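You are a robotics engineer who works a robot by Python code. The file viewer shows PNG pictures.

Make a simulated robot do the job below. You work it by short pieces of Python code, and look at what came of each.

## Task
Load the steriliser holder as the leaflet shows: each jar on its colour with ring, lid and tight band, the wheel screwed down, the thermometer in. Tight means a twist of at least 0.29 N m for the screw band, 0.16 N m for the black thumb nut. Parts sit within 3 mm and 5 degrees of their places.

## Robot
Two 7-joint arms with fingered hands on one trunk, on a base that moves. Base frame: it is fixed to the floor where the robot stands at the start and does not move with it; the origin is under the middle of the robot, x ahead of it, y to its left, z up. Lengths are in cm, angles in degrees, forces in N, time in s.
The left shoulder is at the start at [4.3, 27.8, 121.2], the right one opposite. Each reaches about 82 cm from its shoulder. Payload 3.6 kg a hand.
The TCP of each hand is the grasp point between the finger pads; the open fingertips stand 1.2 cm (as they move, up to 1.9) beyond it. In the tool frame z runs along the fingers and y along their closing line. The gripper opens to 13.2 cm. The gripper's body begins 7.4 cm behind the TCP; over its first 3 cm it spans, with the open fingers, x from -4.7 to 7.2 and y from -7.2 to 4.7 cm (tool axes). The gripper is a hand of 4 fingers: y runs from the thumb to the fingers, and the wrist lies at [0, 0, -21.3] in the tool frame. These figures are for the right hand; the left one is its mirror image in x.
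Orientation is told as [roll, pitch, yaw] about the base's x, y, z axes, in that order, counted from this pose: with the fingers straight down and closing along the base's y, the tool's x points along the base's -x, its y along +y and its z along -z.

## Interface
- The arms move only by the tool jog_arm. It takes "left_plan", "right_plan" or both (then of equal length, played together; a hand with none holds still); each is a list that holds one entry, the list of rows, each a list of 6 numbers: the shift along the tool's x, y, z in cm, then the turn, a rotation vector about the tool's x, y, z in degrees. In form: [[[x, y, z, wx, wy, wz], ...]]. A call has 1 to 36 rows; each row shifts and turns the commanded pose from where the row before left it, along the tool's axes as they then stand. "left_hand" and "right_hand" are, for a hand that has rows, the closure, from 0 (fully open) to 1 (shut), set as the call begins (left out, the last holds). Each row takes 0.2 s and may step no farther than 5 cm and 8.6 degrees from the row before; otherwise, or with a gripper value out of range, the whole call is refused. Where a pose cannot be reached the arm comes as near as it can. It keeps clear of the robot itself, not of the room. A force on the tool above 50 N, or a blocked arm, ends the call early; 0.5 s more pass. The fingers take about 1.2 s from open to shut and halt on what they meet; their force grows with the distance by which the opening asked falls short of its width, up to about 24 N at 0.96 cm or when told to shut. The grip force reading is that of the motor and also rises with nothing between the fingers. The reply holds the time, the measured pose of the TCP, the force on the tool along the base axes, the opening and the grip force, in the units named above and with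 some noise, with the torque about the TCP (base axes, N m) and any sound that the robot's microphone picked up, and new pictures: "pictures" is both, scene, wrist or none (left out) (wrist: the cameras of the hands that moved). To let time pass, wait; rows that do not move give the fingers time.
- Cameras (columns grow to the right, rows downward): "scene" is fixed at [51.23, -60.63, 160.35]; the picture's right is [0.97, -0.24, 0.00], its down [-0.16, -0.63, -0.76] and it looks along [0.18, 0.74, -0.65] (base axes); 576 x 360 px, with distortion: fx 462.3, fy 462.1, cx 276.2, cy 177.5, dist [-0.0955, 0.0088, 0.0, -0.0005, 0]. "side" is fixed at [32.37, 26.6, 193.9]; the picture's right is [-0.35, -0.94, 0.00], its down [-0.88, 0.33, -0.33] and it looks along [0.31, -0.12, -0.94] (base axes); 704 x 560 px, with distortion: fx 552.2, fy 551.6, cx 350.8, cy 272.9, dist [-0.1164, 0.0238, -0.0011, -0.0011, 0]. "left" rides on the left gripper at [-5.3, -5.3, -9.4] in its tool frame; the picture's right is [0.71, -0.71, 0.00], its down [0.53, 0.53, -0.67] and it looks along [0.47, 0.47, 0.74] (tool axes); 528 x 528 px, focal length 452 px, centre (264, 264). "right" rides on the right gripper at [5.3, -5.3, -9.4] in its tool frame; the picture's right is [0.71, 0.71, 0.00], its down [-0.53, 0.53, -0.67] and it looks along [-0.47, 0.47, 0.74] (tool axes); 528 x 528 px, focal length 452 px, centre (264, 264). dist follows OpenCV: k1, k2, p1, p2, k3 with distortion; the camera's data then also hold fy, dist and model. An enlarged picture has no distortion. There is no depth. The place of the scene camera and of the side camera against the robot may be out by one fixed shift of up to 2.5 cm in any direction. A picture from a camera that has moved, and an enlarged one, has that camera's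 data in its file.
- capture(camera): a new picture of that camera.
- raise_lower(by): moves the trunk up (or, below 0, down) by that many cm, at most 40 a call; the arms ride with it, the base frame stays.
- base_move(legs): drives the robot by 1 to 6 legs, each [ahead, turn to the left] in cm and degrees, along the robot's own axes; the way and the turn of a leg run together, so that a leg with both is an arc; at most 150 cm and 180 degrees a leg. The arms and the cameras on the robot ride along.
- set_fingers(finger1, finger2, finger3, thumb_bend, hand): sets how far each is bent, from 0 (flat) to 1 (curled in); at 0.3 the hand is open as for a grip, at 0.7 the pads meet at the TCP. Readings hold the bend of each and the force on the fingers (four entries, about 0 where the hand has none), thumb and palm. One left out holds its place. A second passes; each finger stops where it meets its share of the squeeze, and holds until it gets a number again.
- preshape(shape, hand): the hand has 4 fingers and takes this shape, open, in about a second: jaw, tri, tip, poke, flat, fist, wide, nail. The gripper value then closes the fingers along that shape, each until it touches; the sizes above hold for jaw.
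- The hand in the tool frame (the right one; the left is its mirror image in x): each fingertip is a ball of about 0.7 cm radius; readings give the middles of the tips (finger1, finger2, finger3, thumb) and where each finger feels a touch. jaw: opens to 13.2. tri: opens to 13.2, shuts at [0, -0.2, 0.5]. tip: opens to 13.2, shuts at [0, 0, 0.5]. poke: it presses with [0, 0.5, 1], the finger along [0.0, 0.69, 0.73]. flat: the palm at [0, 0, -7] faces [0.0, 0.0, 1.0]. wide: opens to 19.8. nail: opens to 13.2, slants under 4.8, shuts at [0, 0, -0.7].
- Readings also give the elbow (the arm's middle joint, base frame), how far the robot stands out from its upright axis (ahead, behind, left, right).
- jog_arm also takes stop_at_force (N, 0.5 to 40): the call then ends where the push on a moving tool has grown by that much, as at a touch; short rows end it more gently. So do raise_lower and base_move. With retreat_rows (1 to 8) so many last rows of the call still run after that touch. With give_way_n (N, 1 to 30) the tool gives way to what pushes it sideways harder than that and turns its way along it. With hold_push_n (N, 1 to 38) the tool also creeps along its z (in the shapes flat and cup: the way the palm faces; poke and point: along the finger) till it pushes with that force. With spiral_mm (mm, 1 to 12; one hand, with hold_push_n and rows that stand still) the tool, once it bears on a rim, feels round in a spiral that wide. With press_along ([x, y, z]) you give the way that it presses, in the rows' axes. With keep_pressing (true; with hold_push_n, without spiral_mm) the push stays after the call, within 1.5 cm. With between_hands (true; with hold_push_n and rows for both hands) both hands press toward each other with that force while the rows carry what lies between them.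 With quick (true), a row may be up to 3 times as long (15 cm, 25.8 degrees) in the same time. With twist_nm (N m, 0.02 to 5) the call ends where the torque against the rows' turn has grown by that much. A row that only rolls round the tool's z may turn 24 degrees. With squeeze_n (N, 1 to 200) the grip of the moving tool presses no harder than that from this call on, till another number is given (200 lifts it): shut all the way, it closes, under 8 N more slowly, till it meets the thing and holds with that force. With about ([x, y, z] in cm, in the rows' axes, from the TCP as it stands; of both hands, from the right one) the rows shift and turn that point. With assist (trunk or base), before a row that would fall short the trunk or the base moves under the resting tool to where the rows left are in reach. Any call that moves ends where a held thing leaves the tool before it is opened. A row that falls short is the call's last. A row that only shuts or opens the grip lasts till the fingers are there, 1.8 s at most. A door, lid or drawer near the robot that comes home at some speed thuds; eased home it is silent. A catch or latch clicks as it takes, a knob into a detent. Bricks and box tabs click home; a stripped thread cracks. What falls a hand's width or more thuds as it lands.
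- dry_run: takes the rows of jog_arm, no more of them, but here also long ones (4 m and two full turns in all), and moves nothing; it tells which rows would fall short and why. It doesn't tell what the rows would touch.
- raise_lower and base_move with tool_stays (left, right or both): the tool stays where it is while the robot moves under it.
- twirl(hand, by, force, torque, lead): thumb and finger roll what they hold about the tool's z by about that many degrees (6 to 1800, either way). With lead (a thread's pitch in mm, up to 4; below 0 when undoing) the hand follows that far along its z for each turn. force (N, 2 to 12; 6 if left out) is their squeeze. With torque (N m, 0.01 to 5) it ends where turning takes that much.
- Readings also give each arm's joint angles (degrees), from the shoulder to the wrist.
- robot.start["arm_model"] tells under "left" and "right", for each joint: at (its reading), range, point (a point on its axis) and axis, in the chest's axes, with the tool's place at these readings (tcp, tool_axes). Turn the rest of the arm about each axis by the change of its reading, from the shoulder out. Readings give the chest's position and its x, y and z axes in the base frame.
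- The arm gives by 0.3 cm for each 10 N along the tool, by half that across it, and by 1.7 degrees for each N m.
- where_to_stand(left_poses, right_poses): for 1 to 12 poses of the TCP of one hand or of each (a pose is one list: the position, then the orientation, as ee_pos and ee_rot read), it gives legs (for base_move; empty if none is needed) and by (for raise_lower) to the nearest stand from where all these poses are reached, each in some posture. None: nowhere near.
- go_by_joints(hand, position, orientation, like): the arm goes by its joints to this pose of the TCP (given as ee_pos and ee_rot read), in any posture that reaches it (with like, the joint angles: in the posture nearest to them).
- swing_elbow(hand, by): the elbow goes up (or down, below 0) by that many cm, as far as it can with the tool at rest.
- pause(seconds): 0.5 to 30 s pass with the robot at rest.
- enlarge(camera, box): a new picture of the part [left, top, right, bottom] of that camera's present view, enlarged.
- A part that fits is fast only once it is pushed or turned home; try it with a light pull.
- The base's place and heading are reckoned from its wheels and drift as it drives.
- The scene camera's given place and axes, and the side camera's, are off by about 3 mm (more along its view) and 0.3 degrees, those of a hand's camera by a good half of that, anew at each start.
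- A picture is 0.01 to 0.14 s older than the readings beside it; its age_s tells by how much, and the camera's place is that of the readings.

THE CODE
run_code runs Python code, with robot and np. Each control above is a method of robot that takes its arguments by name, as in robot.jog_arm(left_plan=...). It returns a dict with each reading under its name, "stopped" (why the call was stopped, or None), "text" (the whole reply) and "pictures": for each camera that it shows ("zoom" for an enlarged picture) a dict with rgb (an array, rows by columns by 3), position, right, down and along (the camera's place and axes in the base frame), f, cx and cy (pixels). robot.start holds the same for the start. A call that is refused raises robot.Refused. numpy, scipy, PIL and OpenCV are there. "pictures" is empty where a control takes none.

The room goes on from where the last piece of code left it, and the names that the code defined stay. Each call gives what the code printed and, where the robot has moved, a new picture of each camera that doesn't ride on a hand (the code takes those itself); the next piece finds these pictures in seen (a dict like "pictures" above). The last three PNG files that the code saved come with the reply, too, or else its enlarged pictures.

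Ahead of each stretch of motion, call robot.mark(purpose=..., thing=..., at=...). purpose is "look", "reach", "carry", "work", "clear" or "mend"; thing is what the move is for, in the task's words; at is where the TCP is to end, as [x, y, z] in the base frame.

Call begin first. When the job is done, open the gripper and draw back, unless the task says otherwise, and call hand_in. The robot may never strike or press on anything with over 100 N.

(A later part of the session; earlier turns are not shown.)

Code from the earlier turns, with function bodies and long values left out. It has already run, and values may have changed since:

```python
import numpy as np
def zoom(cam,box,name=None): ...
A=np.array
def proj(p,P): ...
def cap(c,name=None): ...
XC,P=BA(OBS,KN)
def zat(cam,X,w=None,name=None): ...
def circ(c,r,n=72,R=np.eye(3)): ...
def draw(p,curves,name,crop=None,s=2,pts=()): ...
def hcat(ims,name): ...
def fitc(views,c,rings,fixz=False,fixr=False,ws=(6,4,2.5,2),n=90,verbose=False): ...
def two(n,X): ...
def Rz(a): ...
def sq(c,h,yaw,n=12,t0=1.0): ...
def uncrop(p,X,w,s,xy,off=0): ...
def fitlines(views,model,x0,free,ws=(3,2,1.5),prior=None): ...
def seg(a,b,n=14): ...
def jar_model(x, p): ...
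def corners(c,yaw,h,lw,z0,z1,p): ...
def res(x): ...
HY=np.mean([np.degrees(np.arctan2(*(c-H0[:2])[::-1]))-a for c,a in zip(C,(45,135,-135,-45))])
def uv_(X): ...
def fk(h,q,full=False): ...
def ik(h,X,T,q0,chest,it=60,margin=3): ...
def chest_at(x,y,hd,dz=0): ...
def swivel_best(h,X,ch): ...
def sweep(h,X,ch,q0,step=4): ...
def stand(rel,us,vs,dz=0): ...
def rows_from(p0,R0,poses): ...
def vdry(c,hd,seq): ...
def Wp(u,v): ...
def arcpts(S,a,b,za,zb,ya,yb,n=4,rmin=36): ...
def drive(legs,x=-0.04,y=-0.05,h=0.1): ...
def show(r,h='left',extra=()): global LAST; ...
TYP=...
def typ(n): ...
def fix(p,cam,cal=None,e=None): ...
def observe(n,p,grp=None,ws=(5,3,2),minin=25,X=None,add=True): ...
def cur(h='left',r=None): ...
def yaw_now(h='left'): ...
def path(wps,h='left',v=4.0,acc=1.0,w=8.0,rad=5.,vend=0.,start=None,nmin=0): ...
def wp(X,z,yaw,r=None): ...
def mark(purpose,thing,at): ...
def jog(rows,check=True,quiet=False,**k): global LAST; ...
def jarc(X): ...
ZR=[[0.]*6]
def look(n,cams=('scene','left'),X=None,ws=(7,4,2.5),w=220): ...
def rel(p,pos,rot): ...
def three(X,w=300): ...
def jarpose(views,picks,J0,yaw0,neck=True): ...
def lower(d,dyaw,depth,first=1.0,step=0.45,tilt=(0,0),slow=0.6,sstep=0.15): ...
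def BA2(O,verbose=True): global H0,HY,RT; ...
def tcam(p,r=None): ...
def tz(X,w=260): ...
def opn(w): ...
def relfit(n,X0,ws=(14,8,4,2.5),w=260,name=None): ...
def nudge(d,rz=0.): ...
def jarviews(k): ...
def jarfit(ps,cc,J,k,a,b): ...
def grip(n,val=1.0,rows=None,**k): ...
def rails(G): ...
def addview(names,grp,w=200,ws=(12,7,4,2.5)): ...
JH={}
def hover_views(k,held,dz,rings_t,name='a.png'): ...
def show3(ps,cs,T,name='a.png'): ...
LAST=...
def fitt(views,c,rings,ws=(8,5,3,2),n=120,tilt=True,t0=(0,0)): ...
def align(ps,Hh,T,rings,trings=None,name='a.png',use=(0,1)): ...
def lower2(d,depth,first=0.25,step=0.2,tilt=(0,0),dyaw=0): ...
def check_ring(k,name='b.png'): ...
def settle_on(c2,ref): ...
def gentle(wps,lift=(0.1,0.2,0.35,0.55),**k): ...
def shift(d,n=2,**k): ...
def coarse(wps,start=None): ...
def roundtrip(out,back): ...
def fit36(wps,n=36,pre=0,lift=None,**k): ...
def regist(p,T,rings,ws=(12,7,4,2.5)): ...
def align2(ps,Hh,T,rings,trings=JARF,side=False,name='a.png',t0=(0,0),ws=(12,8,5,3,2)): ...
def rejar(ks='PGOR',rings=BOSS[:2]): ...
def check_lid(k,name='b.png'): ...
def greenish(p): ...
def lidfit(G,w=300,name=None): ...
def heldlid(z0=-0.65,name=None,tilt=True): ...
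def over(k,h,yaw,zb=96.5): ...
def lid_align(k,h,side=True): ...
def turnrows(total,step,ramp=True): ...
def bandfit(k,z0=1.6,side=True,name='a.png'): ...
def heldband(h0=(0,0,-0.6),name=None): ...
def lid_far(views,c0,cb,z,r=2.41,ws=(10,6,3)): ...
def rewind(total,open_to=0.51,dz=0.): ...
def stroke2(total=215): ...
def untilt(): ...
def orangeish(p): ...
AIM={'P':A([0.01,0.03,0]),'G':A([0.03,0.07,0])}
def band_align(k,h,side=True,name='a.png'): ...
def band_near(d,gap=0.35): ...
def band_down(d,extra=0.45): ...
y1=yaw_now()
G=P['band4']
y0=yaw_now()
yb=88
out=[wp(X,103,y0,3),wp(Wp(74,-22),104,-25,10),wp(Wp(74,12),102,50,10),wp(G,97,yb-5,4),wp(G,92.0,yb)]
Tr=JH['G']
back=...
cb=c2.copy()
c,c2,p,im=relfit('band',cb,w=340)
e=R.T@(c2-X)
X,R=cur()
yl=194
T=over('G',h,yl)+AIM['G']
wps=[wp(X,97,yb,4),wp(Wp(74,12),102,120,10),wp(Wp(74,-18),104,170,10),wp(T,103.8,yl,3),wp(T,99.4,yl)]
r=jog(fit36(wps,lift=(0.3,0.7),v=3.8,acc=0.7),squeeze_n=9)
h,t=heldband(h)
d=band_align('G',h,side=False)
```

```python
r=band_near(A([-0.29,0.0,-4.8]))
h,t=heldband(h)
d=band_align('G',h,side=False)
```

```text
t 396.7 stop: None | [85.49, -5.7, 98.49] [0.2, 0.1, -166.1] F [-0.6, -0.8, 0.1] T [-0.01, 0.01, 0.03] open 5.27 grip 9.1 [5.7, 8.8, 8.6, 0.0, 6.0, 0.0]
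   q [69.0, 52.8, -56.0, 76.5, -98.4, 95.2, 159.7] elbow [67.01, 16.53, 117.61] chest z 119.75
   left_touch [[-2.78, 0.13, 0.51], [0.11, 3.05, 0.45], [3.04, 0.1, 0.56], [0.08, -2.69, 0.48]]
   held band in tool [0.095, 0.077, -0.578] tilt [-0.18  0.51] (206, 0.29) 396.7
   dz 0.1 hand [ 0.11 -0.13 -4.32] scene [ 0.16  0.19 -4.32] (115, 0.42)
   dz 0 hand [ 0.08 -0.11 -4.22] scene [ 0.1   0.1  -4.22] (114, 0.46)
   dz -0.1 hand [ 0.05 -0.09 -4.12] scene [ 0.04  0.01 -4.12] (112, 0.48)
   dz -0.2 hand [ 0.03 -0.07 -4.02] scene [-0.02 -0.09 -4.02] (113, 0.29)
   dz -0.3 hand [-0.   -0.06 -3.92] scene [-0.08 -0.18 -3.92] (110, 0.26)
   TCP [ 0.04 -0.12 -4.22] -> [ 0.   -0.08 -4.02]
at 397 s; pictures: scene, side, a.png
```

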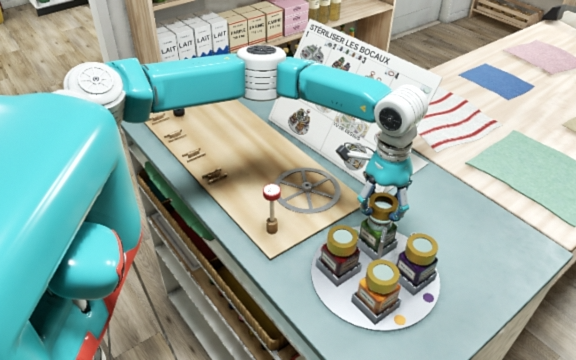

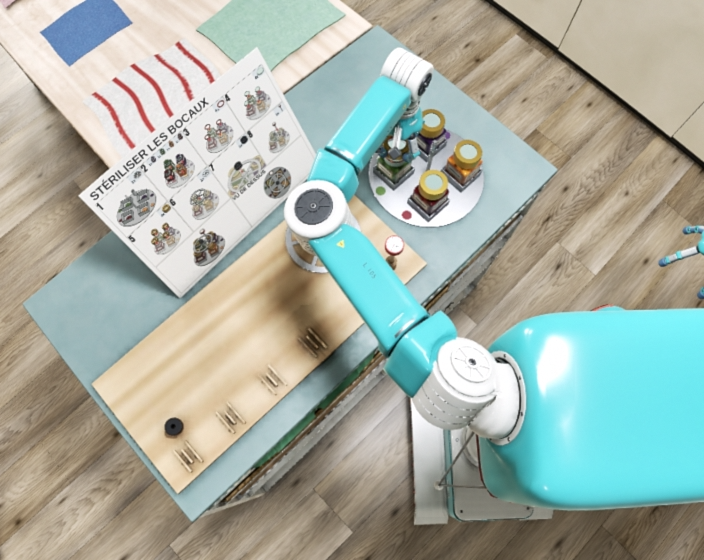

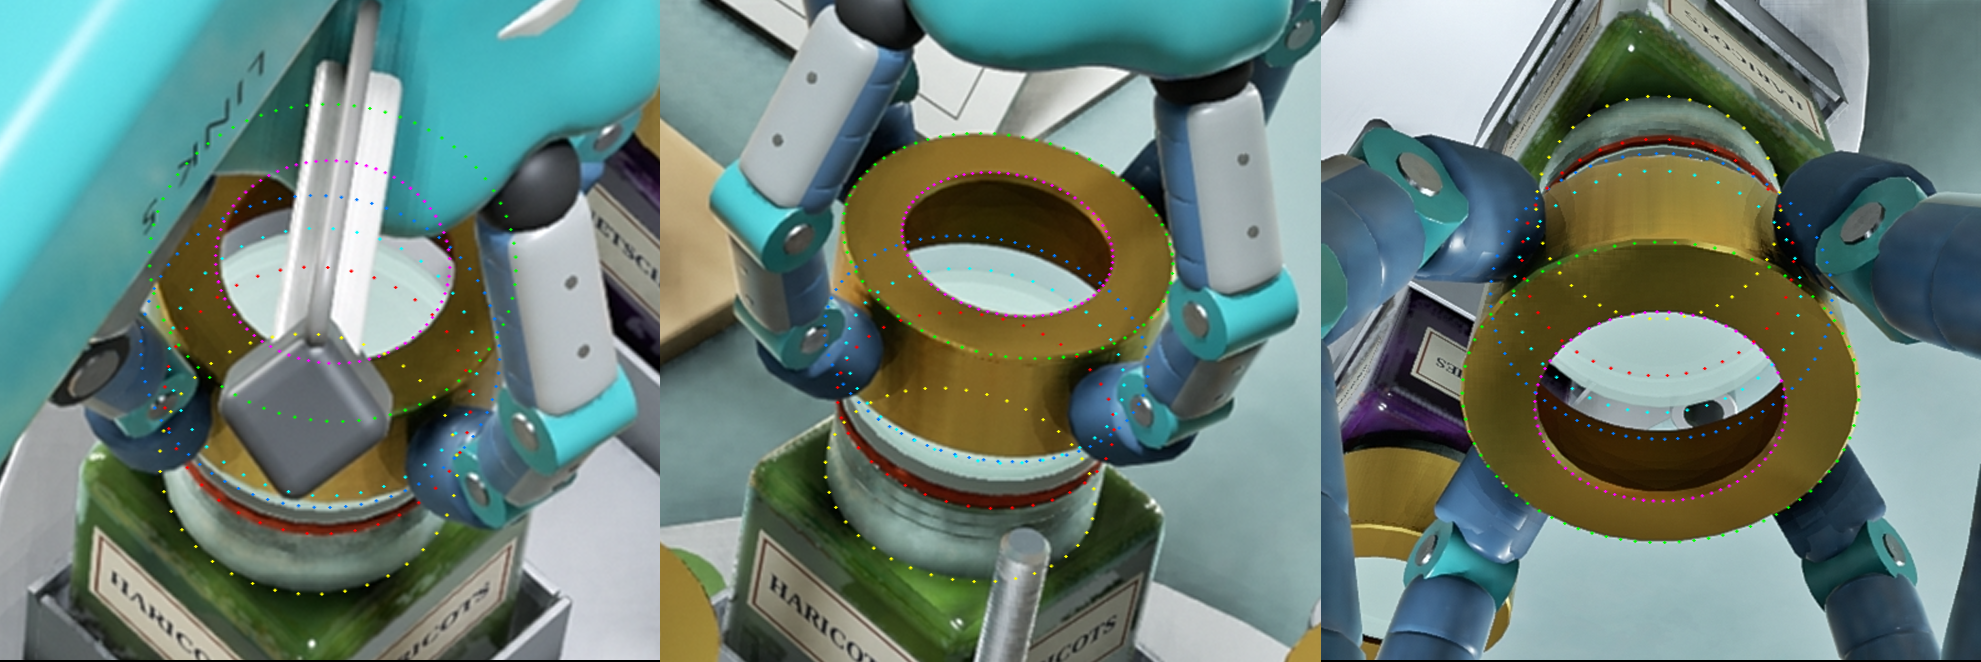

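```python
X0,_=cur()
r=band_down(A([0.0,-0.07,d[2]]))
h,t=heldband(h,name='b.png')
X,R=cur();zb=-d[2]-(X0[2]-X[2]);print('band top',zb)
assert r['stopped'] and zb<2.12 and np.hypot(*t)<1.3
mark('work','fourth screw band',[X[0],X[1],X[2]-0.5])
try:
    r=jog(turnrows(325,18),hold_push_n=4,twist_nm=0.2,about=[float(h[0]),float(h[1]),0])
except robot.Refused as e:
    print('refused',e);r=jog(turnrows(325,18),hold_push_n=4,twist_nm=0.2)
h,t=heldband(h)
z=bandfit('G',1.55,side=True)
```

```text
t 399.1 stop: stopped in row 10 (left hand): the force on the tool changed by as much as was asked; the commanded pose now lies on the row's line, as far along as the tool got | [85.31, -5.8, 97.09] [0.1, 0.1, -166.1] F [-0.5, -0.6, 2.5] T [0.06, -0.01, 0.01] open 5.38 grip 8.6 [4.9, 8.4, 8.5, 0.1, 5.5, 0.1]
   q [67.9, 52.2, -56.5, 76.4, -99.3, 93.9, 159.8] elbow [66.74, 16.42, 117.2] chest z 119.75
   left_touch [[-2.72, 0.12, 0.52], [0.05, 3.03, 0.37], [2.99, 0.09, 0.37], [0.08, -2.7, 0.45]]
   held band in tool [0.085, 0.099, -0.608] tilt [ 0.74 -0.11] (220, 0.25) 399.1
band top 2.615486473577448
Traceback (most recent call last):
  File "code135", line 5, in <module>
    assert r['stopped'] and zb<2.12 and np.hypot(*t)<1.3
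           ^^^^^^^^^^^^^^^^^^^^^^^^^^^^^^^^^^^^^^^^^^^^^
AssertionError
at 399 s; pictures: scene, side, b.png
```

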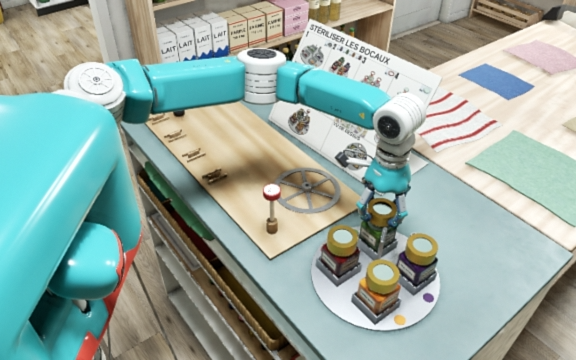

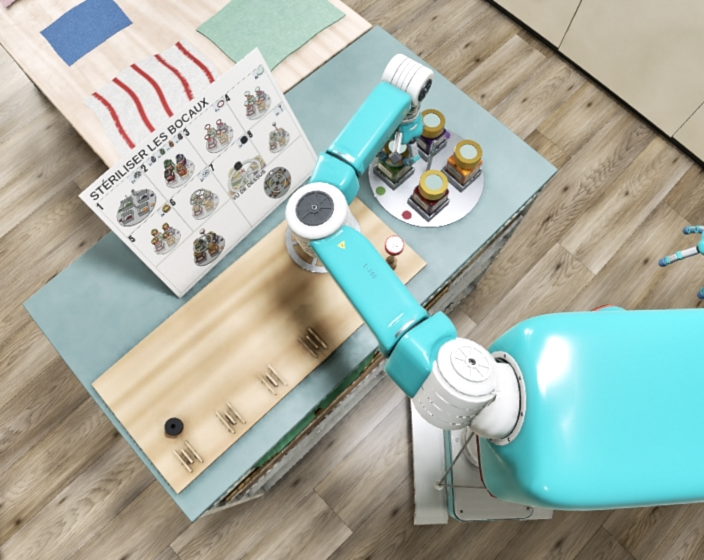

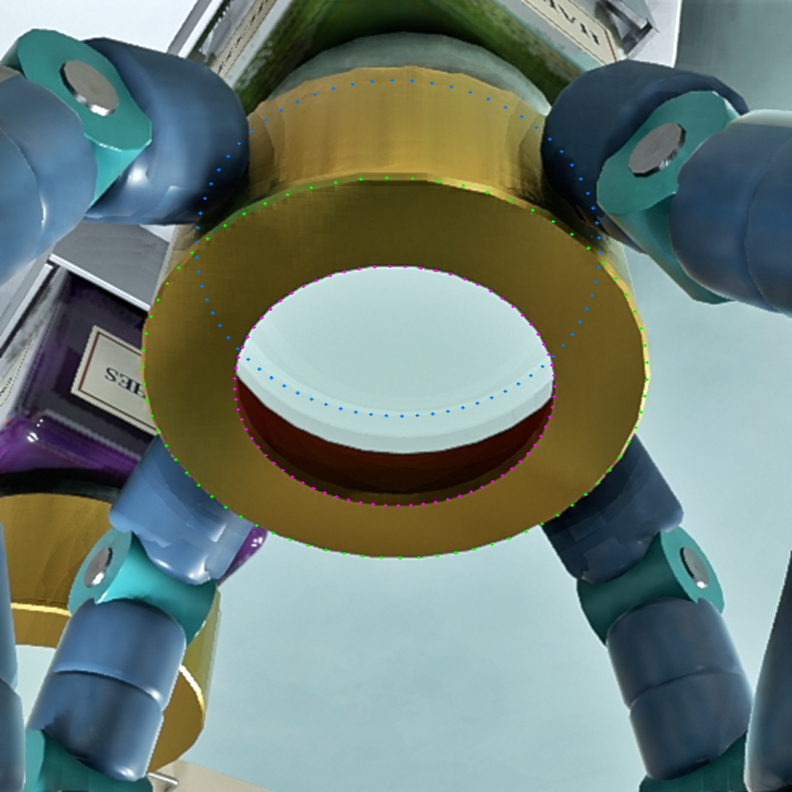

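```python
d=band_align('G',h,side=True)
```

```text
dz 0.1 hand [ 0.24  0.04 -2.95] scene [ 0.27  0.36 -2.95] (141, 0.28)
   dz 0 hand [ 0.21  0.06 -2.85] scene [ 0.22  0.27 -2.85] (142, 0.29)
   dz -0.1 hand [ 0.17  0.08 -2.75] scene [ 0.16  0.18 -2.75] (137, 0.49)
   dz -0.2 hand [ 0.14  0.1  -2.65] scene [ 0.1   0.08 -2.65] (131, 0.49)
   dz -0.3 hand [ 0.1   0.11 -2.55] scene [ 0.04 -0.01 -2.55] (129, 0.54)
   fixed cams [ 0.14  0.15 -2.71] (278, 0.47)
   TCP [ 0.22  0.   -2.85] -> [ 0.13  0.12 -2.68]
at 399 s; pictures: a.png
```

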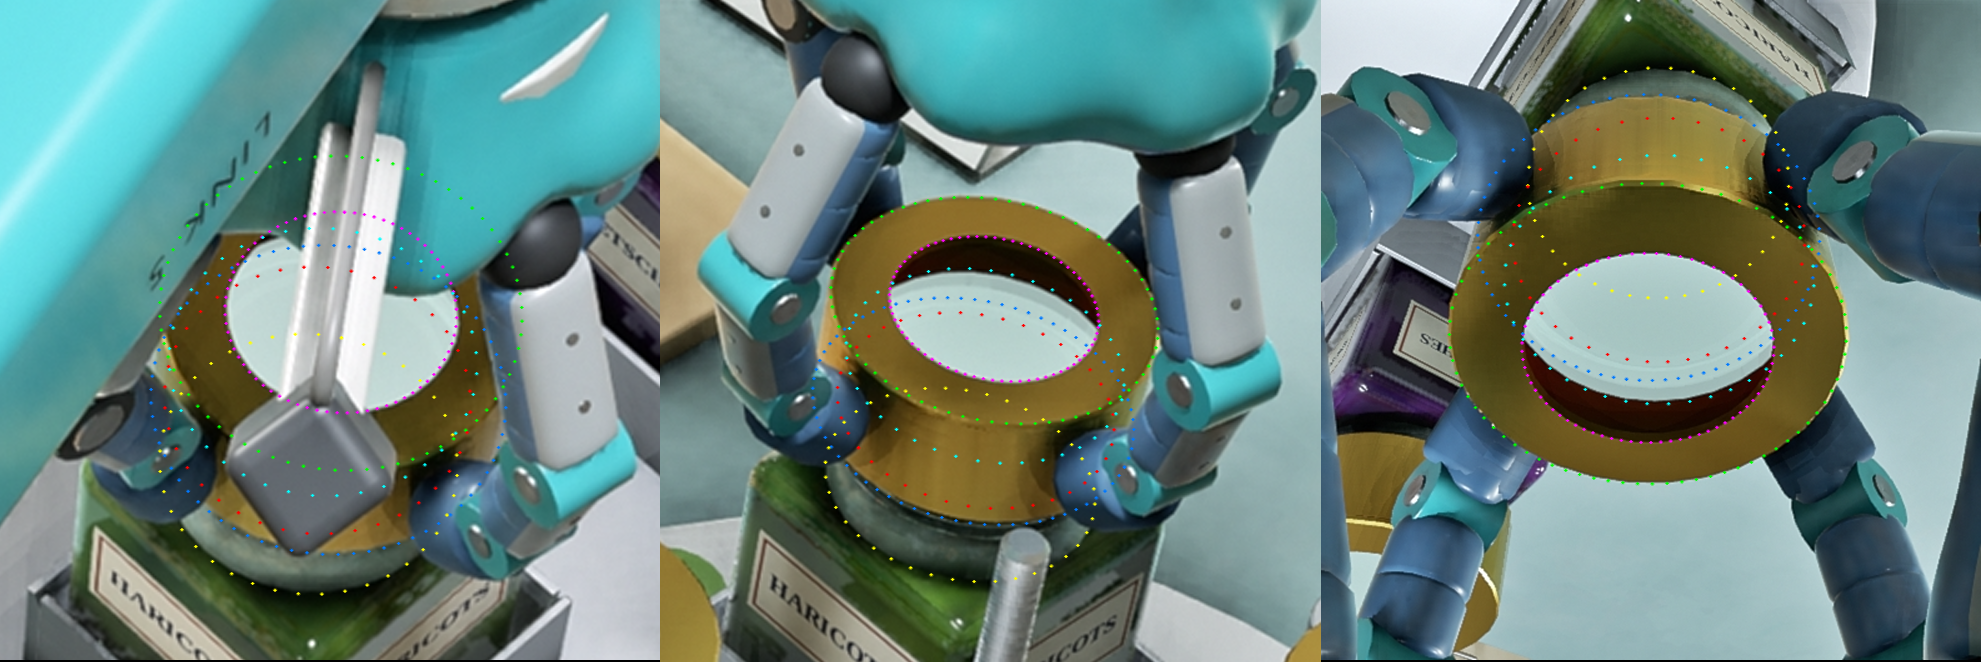

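```python
X0,R=cur();dd=A([0.13,0.11,0])
mark('mend','fourth screw band',[X0[0]+dd[0],X0[1]+dd[1],96.3])
poses=[(X0+dd*0.3+[0,0,0.15],R),(X0+dd+[0,0,0.12],R)]+[(X0+dd+[0,0,-z],R) for z in np.arange(0.0,1.21,0.17)]
r=jog(rows_from(X0,R,poses),stop_at_force=3)
h,t=heldband(h,name='b.png')
X,R=cur();zb=-d[2]-(X0[2]-X[2]);print('band top',zb)
assert r['stopped'] and zb<2.12 and np.hypot(*t)<1.3
mark('work','fourth screw band',[X[0],X[1],X[2]-0.5])
try:
    r=jog(turnrows(325,18),hold_push_n=4,twist_nm=0.2,about=[float(h[0]),float(h[1]),0])
except robot.Refused as e:
    print('refused',e);r=jog(turnrows(325,18),hold_push_n=4,twist_nm=0.2)
h,t=heldband(h)
z=bandfit('G',1.55,side=True)
```

```text
t 401.9 stop: stopped in row 10 (left hand): the force on the tool changed by as much as was asked; the commanded pose now lies on the row's line, as far along as the tool got | [85.42, -5.8, 96.22] [0.1, 0.1, -166.1] F [0.5, 0.6, 2.2] T [0.0, 0.03, 0.01] open 5.27 grip 8.8 [5.3, 9.0, 9.1, 0.1, 5.2, 0.2]
   q [67.2, 51.9, -56.8, 75.9, -99.7, 93.0, 159.4] elbow [66.69, 16.25, 116.54] chest z 119.75
   left_touch [[-2.65, 0.11, 0.5], [0.16, 2.89, 0.36], [3.06, 0.11, 0.4], [0.12, -2.65, 0.51]]
   held band in tool [0.099, 0.083, -0.603] tilt [0.15 0.29] (209, 0.25) 401.9
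band top 1.8055055250300853
t 406.4 stop: None | [85.51, -5.89, 95.93] [-0.1, -0.1, -131.0] F [0.4, -2.0, 3.1] T [0.03, 0.01, 0.04] open 5.25 grip 8.7 [4.6, 9.2, 8.8, 0.1, 4.9, 0.0]
   q [72.2, 53.9, -66.8, 75.4, -93.2, 87.4, -165.1] elbow [66.73, 16.47, 119.04] chest z 119.75
   left_touch [[-2.68, 0.09, 0.39], [0.04, 2.97, 0.39], [2.89, 0.11, 0.42], [0.01, -2.68, 0.51]]
   held band in tool [0.05, 0.087, -0.625] tilt [-0.09  0.26] (223, 0.25) 406.4
   band on G [0.01 0.01 1.53] [-0.09  0.04] (247, 0.47)
at 406 s; pictures: scene, side, b.png, a.png
```

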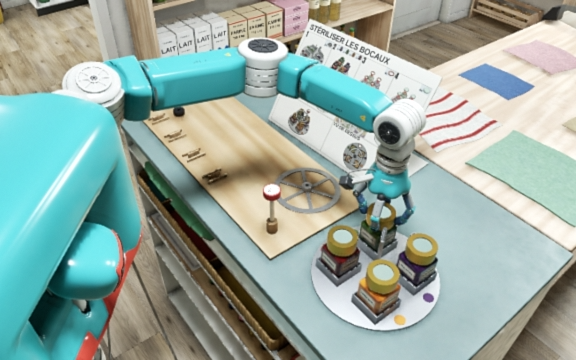

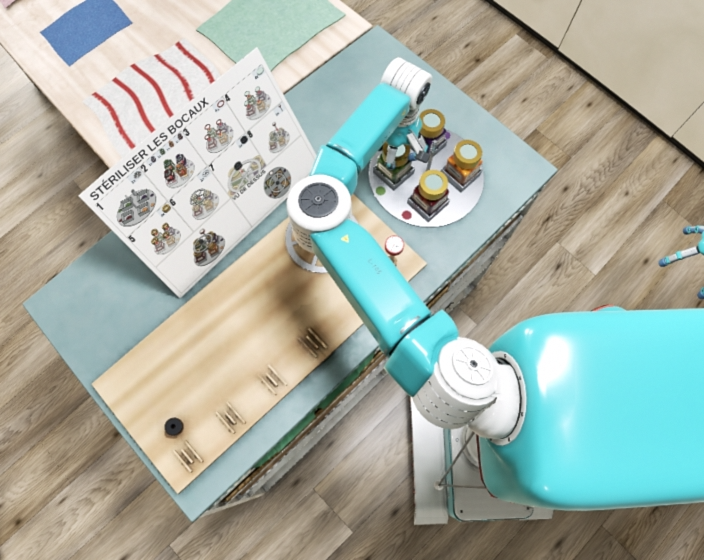

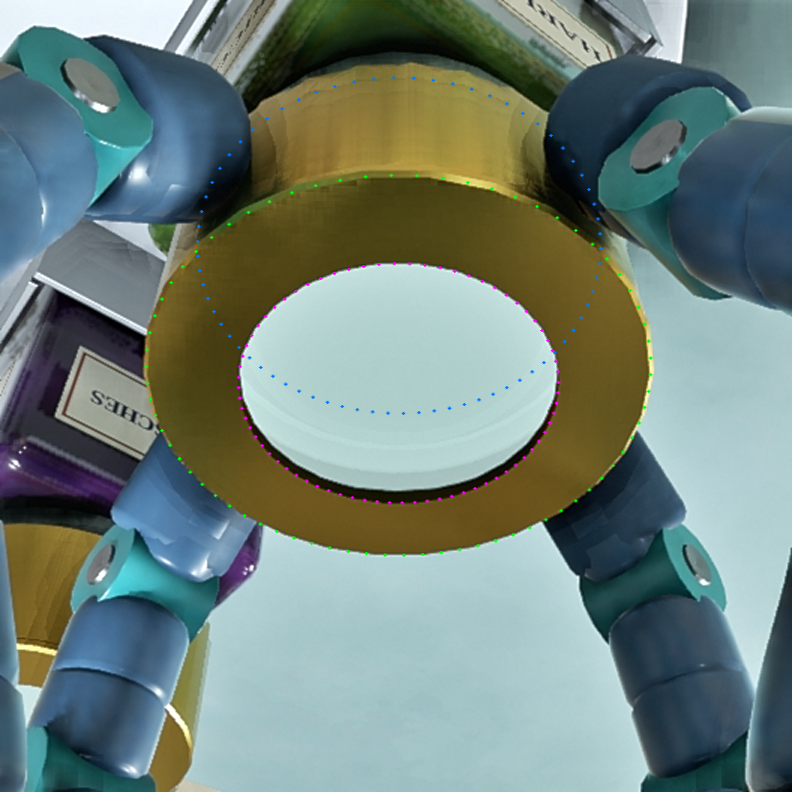

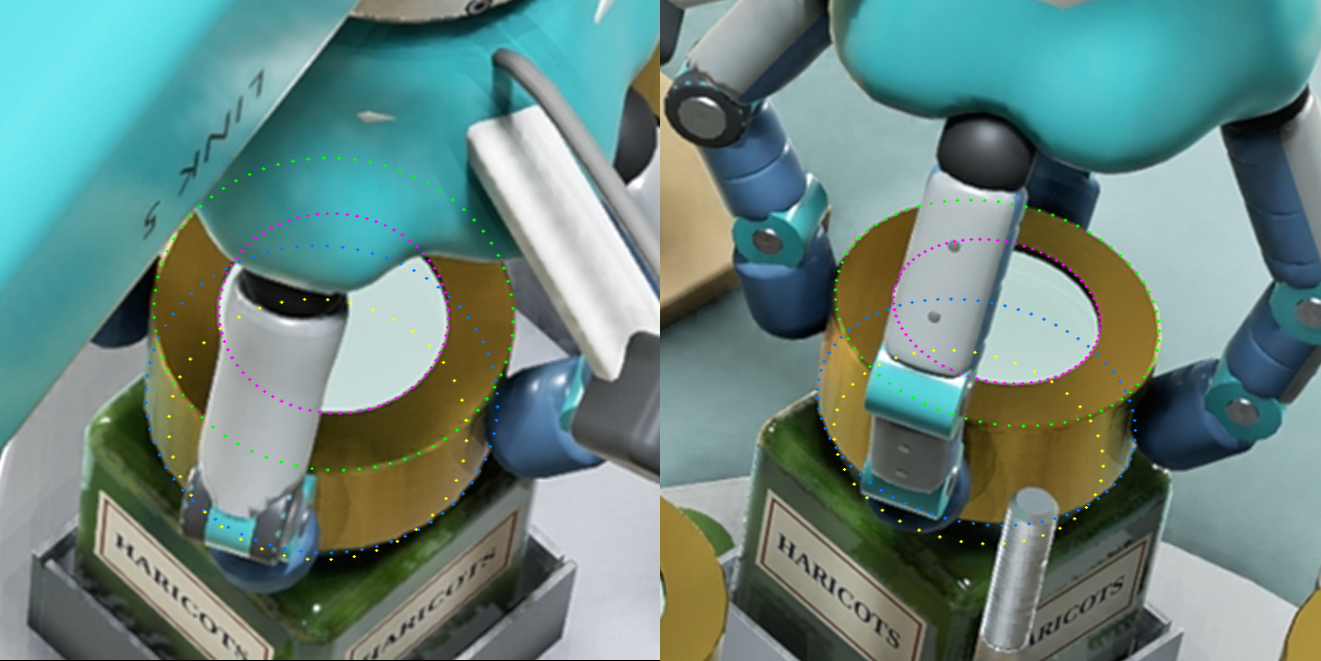

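```python
r=rewind(200,dz=0.0)
r=grip(9,rows=ZR)
y1=yaw_now()
r=stroke2(200)
print('turned',(y1-yaw_now())%360)
assert r['stopped'] and 'torque' in r['stopped']
r=jog([[0,0,0,0,0,1.5]]*5+ZR,twist_nm=0.62)
pa=zoom('side',[225,150,305,214],'a.png')
pb=zoom('scene',[330,136,384,176],'b.png')
```

```text
t 409.6 stop: None | [85.6, -5.81, 95.72] [0.2, 0.1, 69.3] F [0.0, 1.1, 0.5] T [0.0, -0.01, 0.0] open 6.47 grip 0.2 [0.1, 0.0, 0.0, 0.1, 0.0, 0.0]
   q [70.0, 53.0, -62.9, 75.2, -95.8, 89.4, 34.8] elbow [66.85, 16.47, 117.93] chest z 119.75
t 410.7 stop: None | [85.59, -5.82, 95.71] [0.3, 0.1, 69.1] F [0.5, -0.6, 0.0] T [0.01, -0.05, -0.02] open 5.05 grip 8.7 [4.5, 5.1, 4.9, 0.0, 5.8, 0.1]
   q [70.0, 53.0, -62.9, 75.2, -95.7, 89.4, 34.6] elbow [66.85, 16.47, 117.93] chest z 119.75
   left_mean force [0.39, -0.46, 0.21]
   left_touch [[-2.78, -0.07, 0.5], [-0.01, 2.73, 0.58], [2.84, 0.02, 0.41], [0.05, -2.76, 0.57]]
   right_mean force [0.02, 0.07, -0.07]
   tips [[-3.17, 0.0, 0.45], [0.03, 3.12, 0.68], [3.22, -0.01, 0.46], [-0.03, -3.23, 0.63]] centre [ 0.03 -0.05]
t 414.2 stop: stopped in row 15 (left hand): the torque grew by the amount asked; the commanded pose is now the measured one | [85.67, -5.93, 95.49] [0.0, -0.4, -74.3] F [1.9, -0.8, 2.6] T [0.01, -0.01, -0.02] open 5.13 grip 9.1 [8.3, 8.8, 8.6, 0.1, 8.1, 0.1]
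   q [71.5, 53.8, -66.4, 75.4, -93.8, 86.8, -108.6] elbow [66.67, 16.38, 118.51] chest z 119.75
   left_touch [[-2.84, 0.02, 0.5], [-0.12, 2.64, 0.44], [2.82, 0.01, 0.57], [0.05, -2.88, 0.48]]
turned 143.39999999999998
t 416.7 stop: None | [85.67, -5.91, 95.5] [-0.1, -0.4, -80.9] F [2.5, -2.5, 0.7] T [-0.01, -0.02, 0.43] open 5.12 grip 8.9 [8.5, 8.9, 7.2, 0.1, 8.0, 0.0]
   q [71.5, 53.9, -66.4, 75.4, -93.6, 86.7, -115.2] elbow [66.99, 16.62, 118.51] chest z 119.75
   left_touch [[-2.82, 0.0, 0.5], [0.0, 2.81, 0.52], [2.77, -0.01, 0.51], [0.0, -2.83, 0.44]]
at 417 s; pictures: scene, side, a.png, b.png
```

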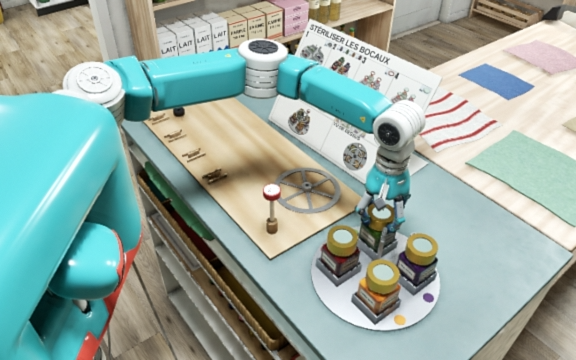

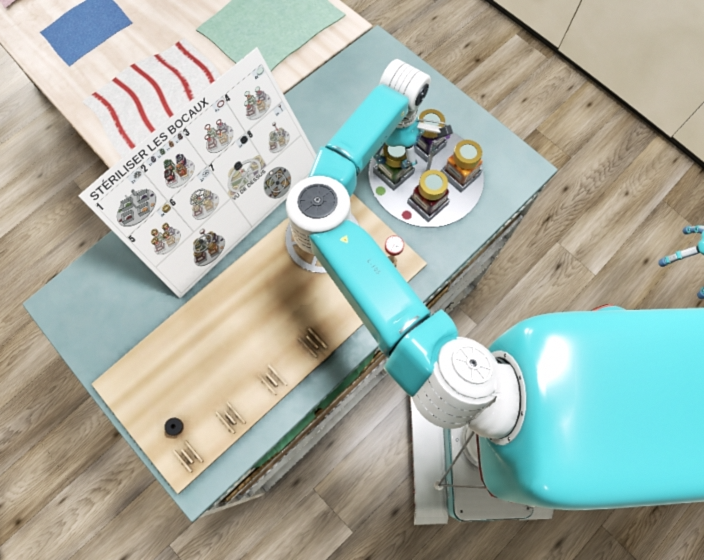

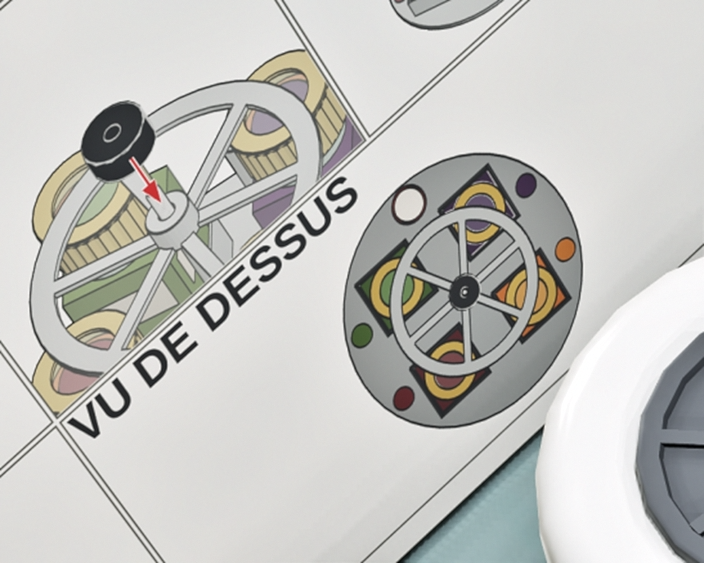

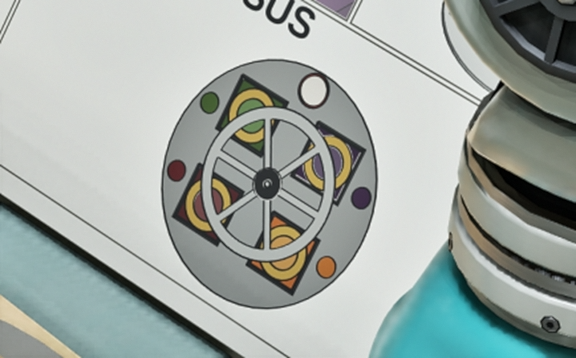

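```python
from scipy.ndimage import map_coordinates
Hb=P['hub'];print(Hb,P['rod'],P['tube'],P['thermo'])
def spokes(p,c,z,rs=(3,4,5,5.8),sign=-1):
    g=p['rgb'].astype(float);g=g[...,0]-g[...,2] if sign==-1 else g.mean(2)
    a=np.radians(np.arange(0,360,0.5));v=0
    for r_ in rs:
        uv=proj(p,np.stack([c[0]+r_*np.cos(a),c[1]+r_*np.sin(a),0*a+z],1));v=v+map_coordinates(g,[uv[:,1],uv[:,0]],order=1,mode='nearest')
    f=(sign*v*np.exp(6j*a)).sum();return np.degrees(np.angle(f))/6%60
p=zat('scene',Hb-[0,0,1],w=96)
sa=spokes(p,Hb,87.0);print('spokes base',sa,'table',(sa-HY)%60)
L=[A([Hb+[r_*np.cos(np.radians(sa+60*k)),r_*np.sin(np.radians(sa+60*k)),-1.15] for r_ in np.arange(1.2,6.7,0.3)]) for k in range(6)]
draw(p,L+[circ(Hb,1.14),circ(Hb-[0,0,1.2],6.67),circ(Hb-[0,0,1.2],7.93)],'a.png',None,2)
```

```text
[76.7 13.8 88.3] [ 82.66 -12.79  99.32] [92.69 -8.77 90.37] [65.65  3.24 98.66]
spokes base 20.807383672369518 table 58.946042885149545
at 417 s; pictures: a.png
```

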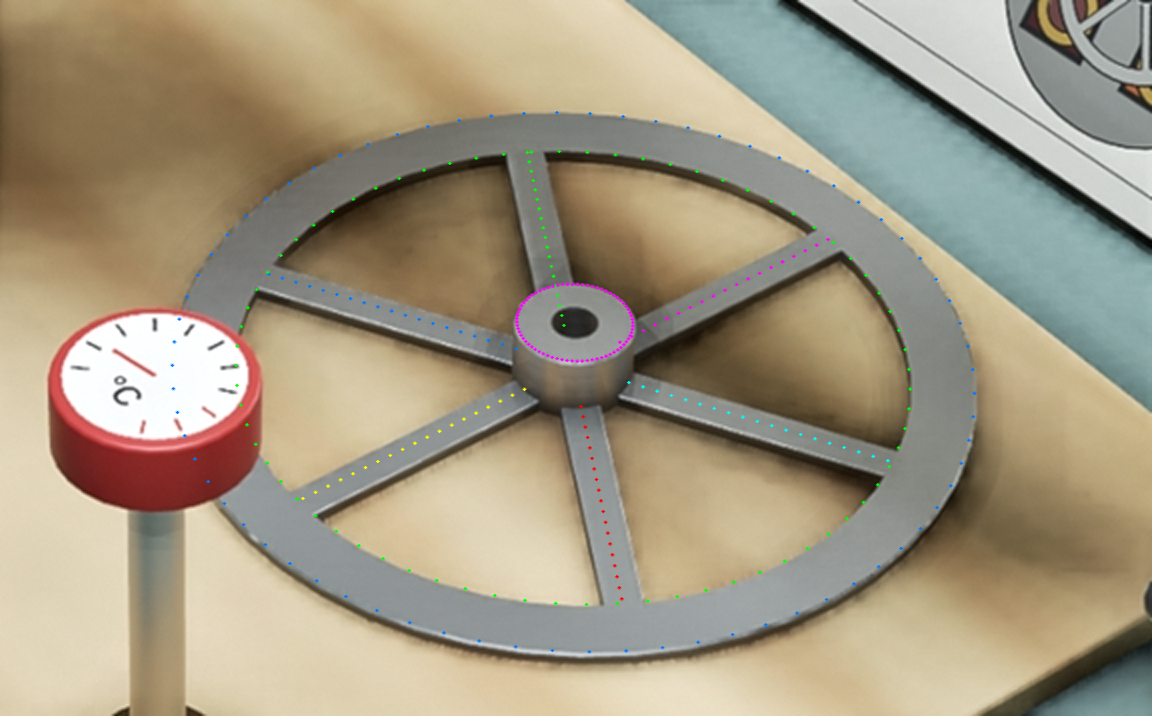

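```python
X,R=cur();G=P['hub'];y0=yaw_now();yb=sa+15-60
out=[wp(X,100,y0,2),wp(G,98,yb-8,5),wp(G,90.9,yb)]
Tr=P['rod'];yr=yb+(30+HY-sa)
back=[wp(G,88.3,yb,0.5),wp(G,101,yb,4),wp(Tr,103.5,yr,3),wp(Tr,97.8,yr)]
print(yb,yr);assert roundtrip(out,back)
mark('clear','fourth screw band',[X[0],X[1],100])
r=jog(ZR+[[0,0,-z,0,0,0] for z in (0.5,1.1,1.2)],check=False,left_hand=0.5)
mark('reach','wheel',[G[0],G[1],88.3])
X,R=cur();out[0]=wp(X,100.2,yaw_now(),1.5)
r=jog(fit36(out,lift=(),v=3.6,acc=0.7),left_hand=0.71)
c,c2,p,im=relfit('hub',G,w=200,name='b.png')
bandfit('G',1.4)
```

```text
-24.192616327630482 6.861340787219973
4 5 every row is in reach
t 418.8 stop: None | [85.53, -5.71, 98.32] [-0.1, -0.4, -81.6] F [-0.6, 0.5, 0.0] T [0.01, -0.02, 0.01] open 6.55 grip 0.0 [0.0, 0.0, 0.1, 0.0, 0.0, 0.1]
   q [73.7, 55.1, -65.5, 76.3, -92.1, 89.5, -115.6] elbow [67.05, 16.66, 119.89] chest z 119.75
rows 16 v 3.6 acc 0.7
t 422.2 stop: None | [76.91, 13.68, 90.8] [-0.1, 0.2, -24.5] F [0.0, -0.5, 0.4] T [0.03, -0.02, -0.01] open 3.9 grip 0.0 [0.1, 0.0, 0.1, 0.0, 0.0, 0.0]
   q [49.6, 86.9, -64.2, 103.9, -90.9, 71.5, -65.2] elbow [57.03, 32.54, 121.42] chest z 119.75
   hub in tool: z given [ 0.23 -0.01  2.5 ] (65, 0.99)  z free [ 0.06 -0.17  2.17] (109, 0.3)  world [76.69 13.76 88.3 ]
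   band on G [-0.04 -0.1   1.39] [-0.12  0.02] (354, 0.34)
at 422 s; pictures: scene, side, b.png, a.png
```

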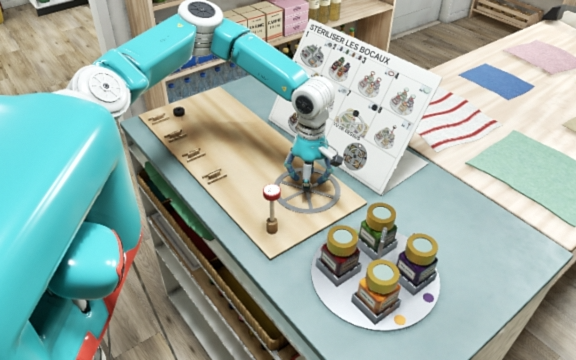

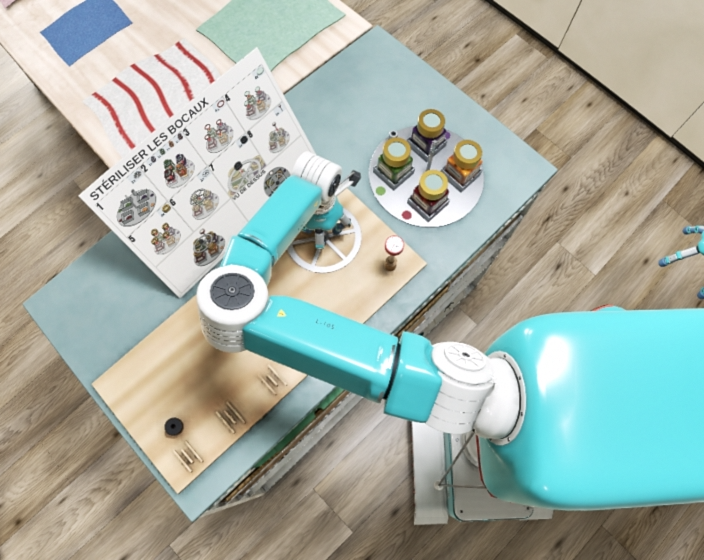

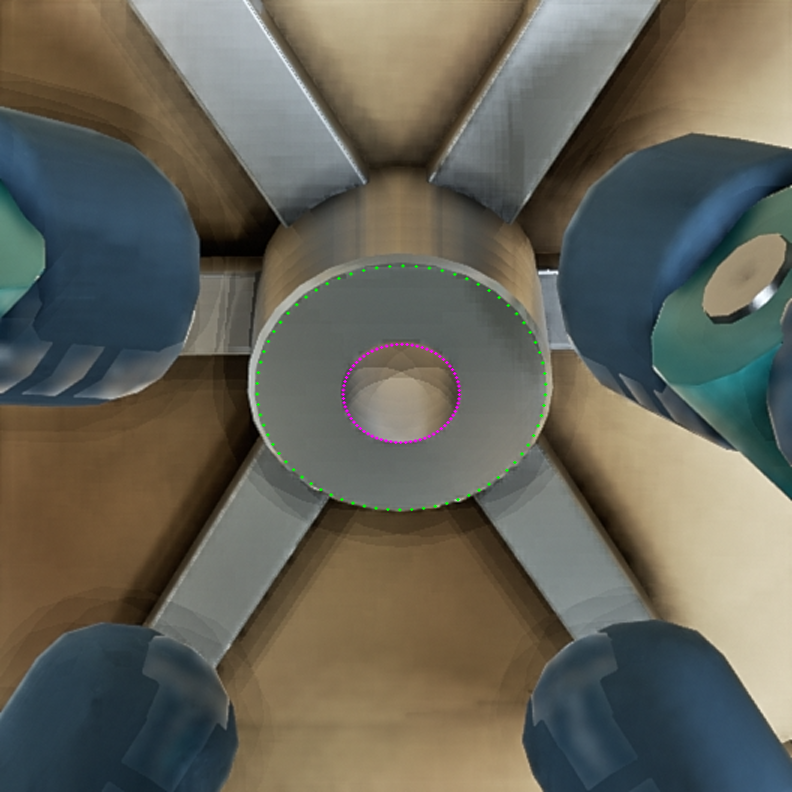

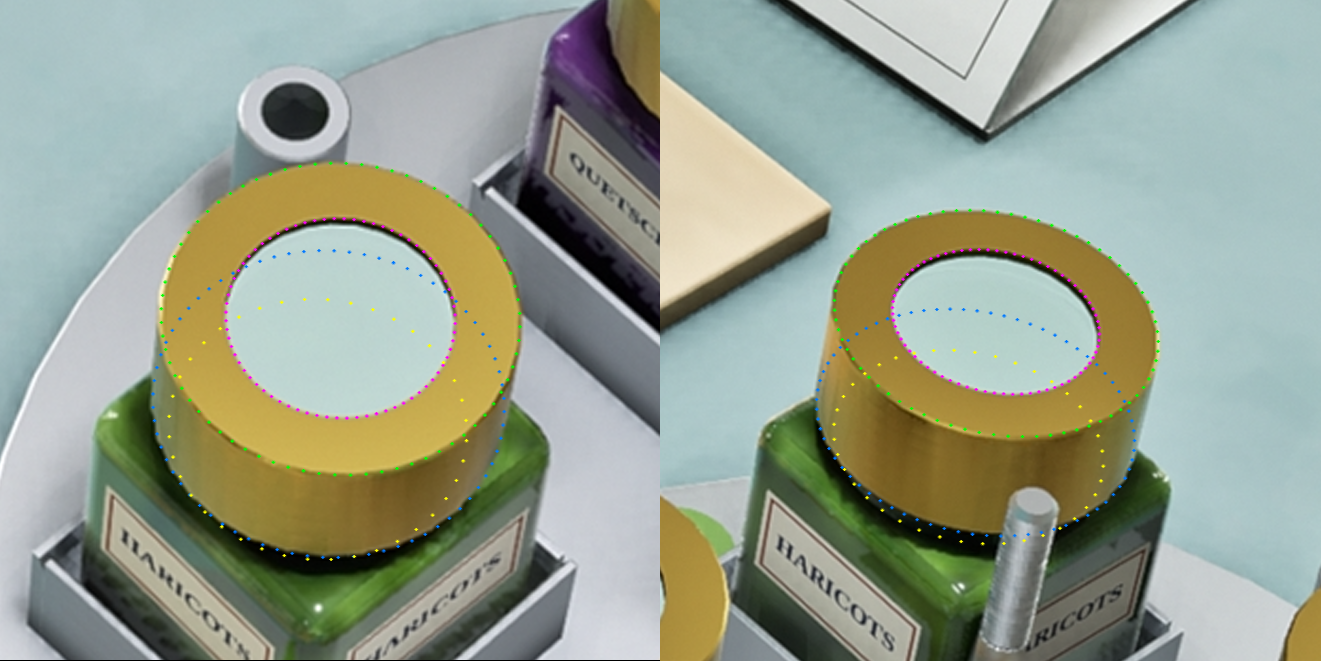

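```python
X,R=cur();pf=tcam(cap('left'));p=tz(G,200)
RIMF=[(-1.2,6.67,'near'),(-1.2,7.93,'far')]
for dz in (0,0.1,0.2,0.3):
    cc,rs,q=fitc([p],G+[0,0,dz],[(0,0.47),(0,1.19,'far')],fixz=True,ws=(14,8,4,2.5))
    c3,rs3,q3=fitc([pf],cc,RIMF,fixz=True,ws=(6,4,2.5))
    print(dz,R.T@(cc-X),rs,q,'rim',R.T@(c3-X),rs3,q3)
ps=[zat('side',P['rod']),zat('scene',P['rod'])]
rod,rs,q=fitc(ps,P['rod'],[(0,0.33)],ws=(5,3,2));print('rod',rod,rod-P['rod'],rs,q)
ims=[draw(x,[circ(rod,rs[0],30),circ(rod-[0,0,0.1],0.4,30)],None,(rod-[0,0,1],60),5) for x in ps]
ps=[zat('side',P['tube'])]
tb,rs,q=fitc(ps,P['tube'],TYP['tube'],fixz=True,ws=(5,3,2));print('tube',tb-P['tube'],rs,q)
hcat(ims+[draw(ps[0],[circ(tb,r_) for r_ in rs],None,(tb,60),5)],'a.png');draw(pf,[circ(c3+[0,0,g[0]],g[1]) for g in RIMF],'b.png',None,1.5)
```

```text
0 [ 0.21 -0.02  2.5 ] [0.47 1.18] (112, 0.28) rim [ 0.18 -0.02  2.5 ] [6.72 7.97] (42, 0.26)
0.1 [ 0.16 -0.06  2.4 ] [0.47 1.17] (111, 0.27) rim [ 0.14 -0.07  2.4 ] [6.67 7.91] (43, 0.24)
0.2 [ 0.12 -0.11  2.3 ] [0.46 1.16] (112, 0.28) rim [ 0.1  -0.11  2.3 ] [6.62 7.86] (42, 0.25)
0.3 [0.26 0.01 2.2 ] [0.39 1.13] (39, 0.7) rim [ 0.06 -0.15  2.2 ] [6.57 7.79] (42, 0.22)
rod [ 82.68 -12.81  99.47] [ 0.02 -0.02  0.15] [0.3] (151, 0.21)
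tube [-0.    0.01  0.  ] [0.56 0.9 ] (162, 0.26)
at 422 s; pictures: a.png, b.png
```

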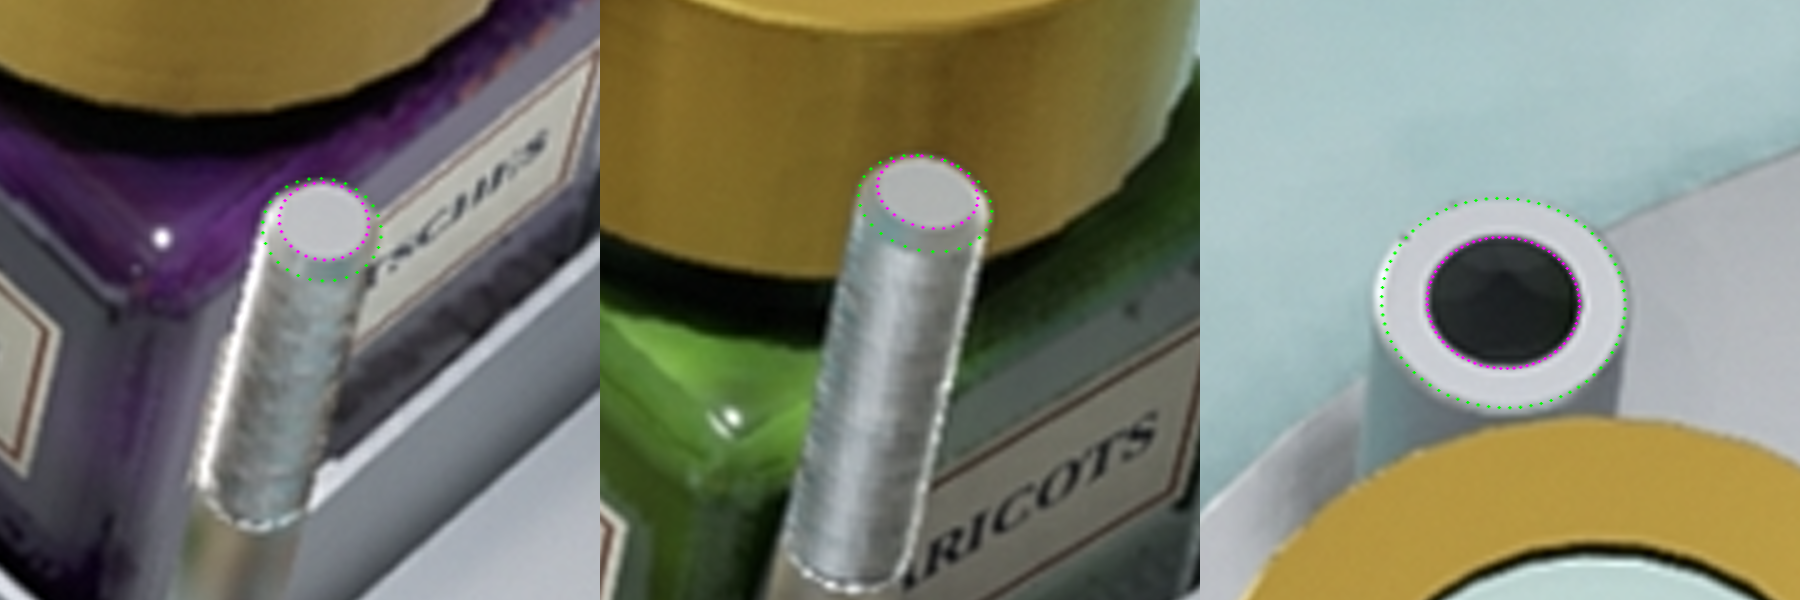

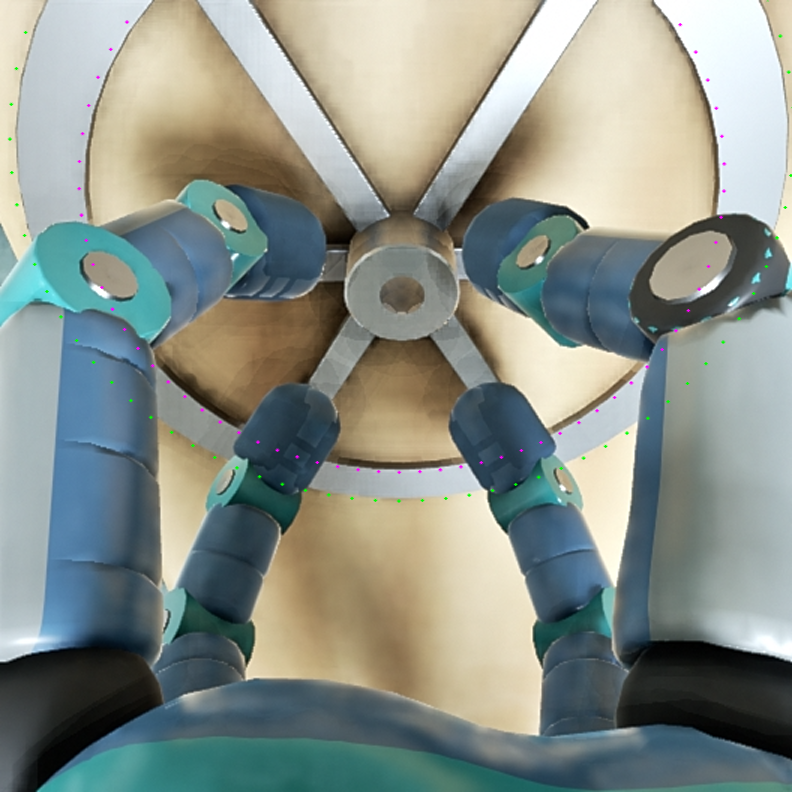

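```python
P['rod']=rod.copy();TYP['hub']=[(0,0.47),(0,1.17,'far')]
X,R=cur();d=R@A([0.15,-0.07,2.4])
r=jog(lower2(d,2.6,first=0.7,step=0.2,tilt=untilt()),left_hand=0.755,stop_at_force=2.0)
def heldhub(h0,name=None):
    X,R=cur();p=tz(X+R@A(h0),200);best=None
    for dz in (0,-0.12,0.12):
      for ws in ((6,4,3,2),(14,9,5,3,2)):
        c,_,q=fitc([p],X+R@(A(h0)+[0,0,dz]),TYP['hub'],fixr=True,ws=ws,n=120)
        if best is None or q[0]>best[1][0]: best=(c,q)
    c,q=best;print('   hub in tool',(R.T@(c-X)).round(3).tolist(),q,LAST['clock'])
    draw(p,[circ(c,g[1]) for g in TYP['hub']],name,None,1.5);return R.T@(c-X)
h=heldhub([0,0,0.1],'a.png')
```

```text
t 425.2 stop: stopped in row 12 (left hand): the force on the tool changed by as much as was asked; the commanded pose now lies on the row's line, as far along as the tool got | [76.61, 13.79, 88.55] [0.1, -0.4, -24.6] F [0.6, -0.3, 2.2] T [0.05, -0.01, 0.01] open 3.27 grip 0.1 [0.0, 1.4, 0.5, 0.0, 0.2, 0.1]
   q [47.5, 85.6, -65.1, 103.6, -93.5, 68.6, -64.3] elbow [57.03, 32.69, 120.39] chest z 119.75
   left_touch [None, [0.3, 2.2, 1.39], [2.26, 0.28, 1.3], None]
   hub in tool [0.002, 0.162, 0.186] (157, 0.32) 425.2
at 425 s; pictures: scene, side, a.png
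```

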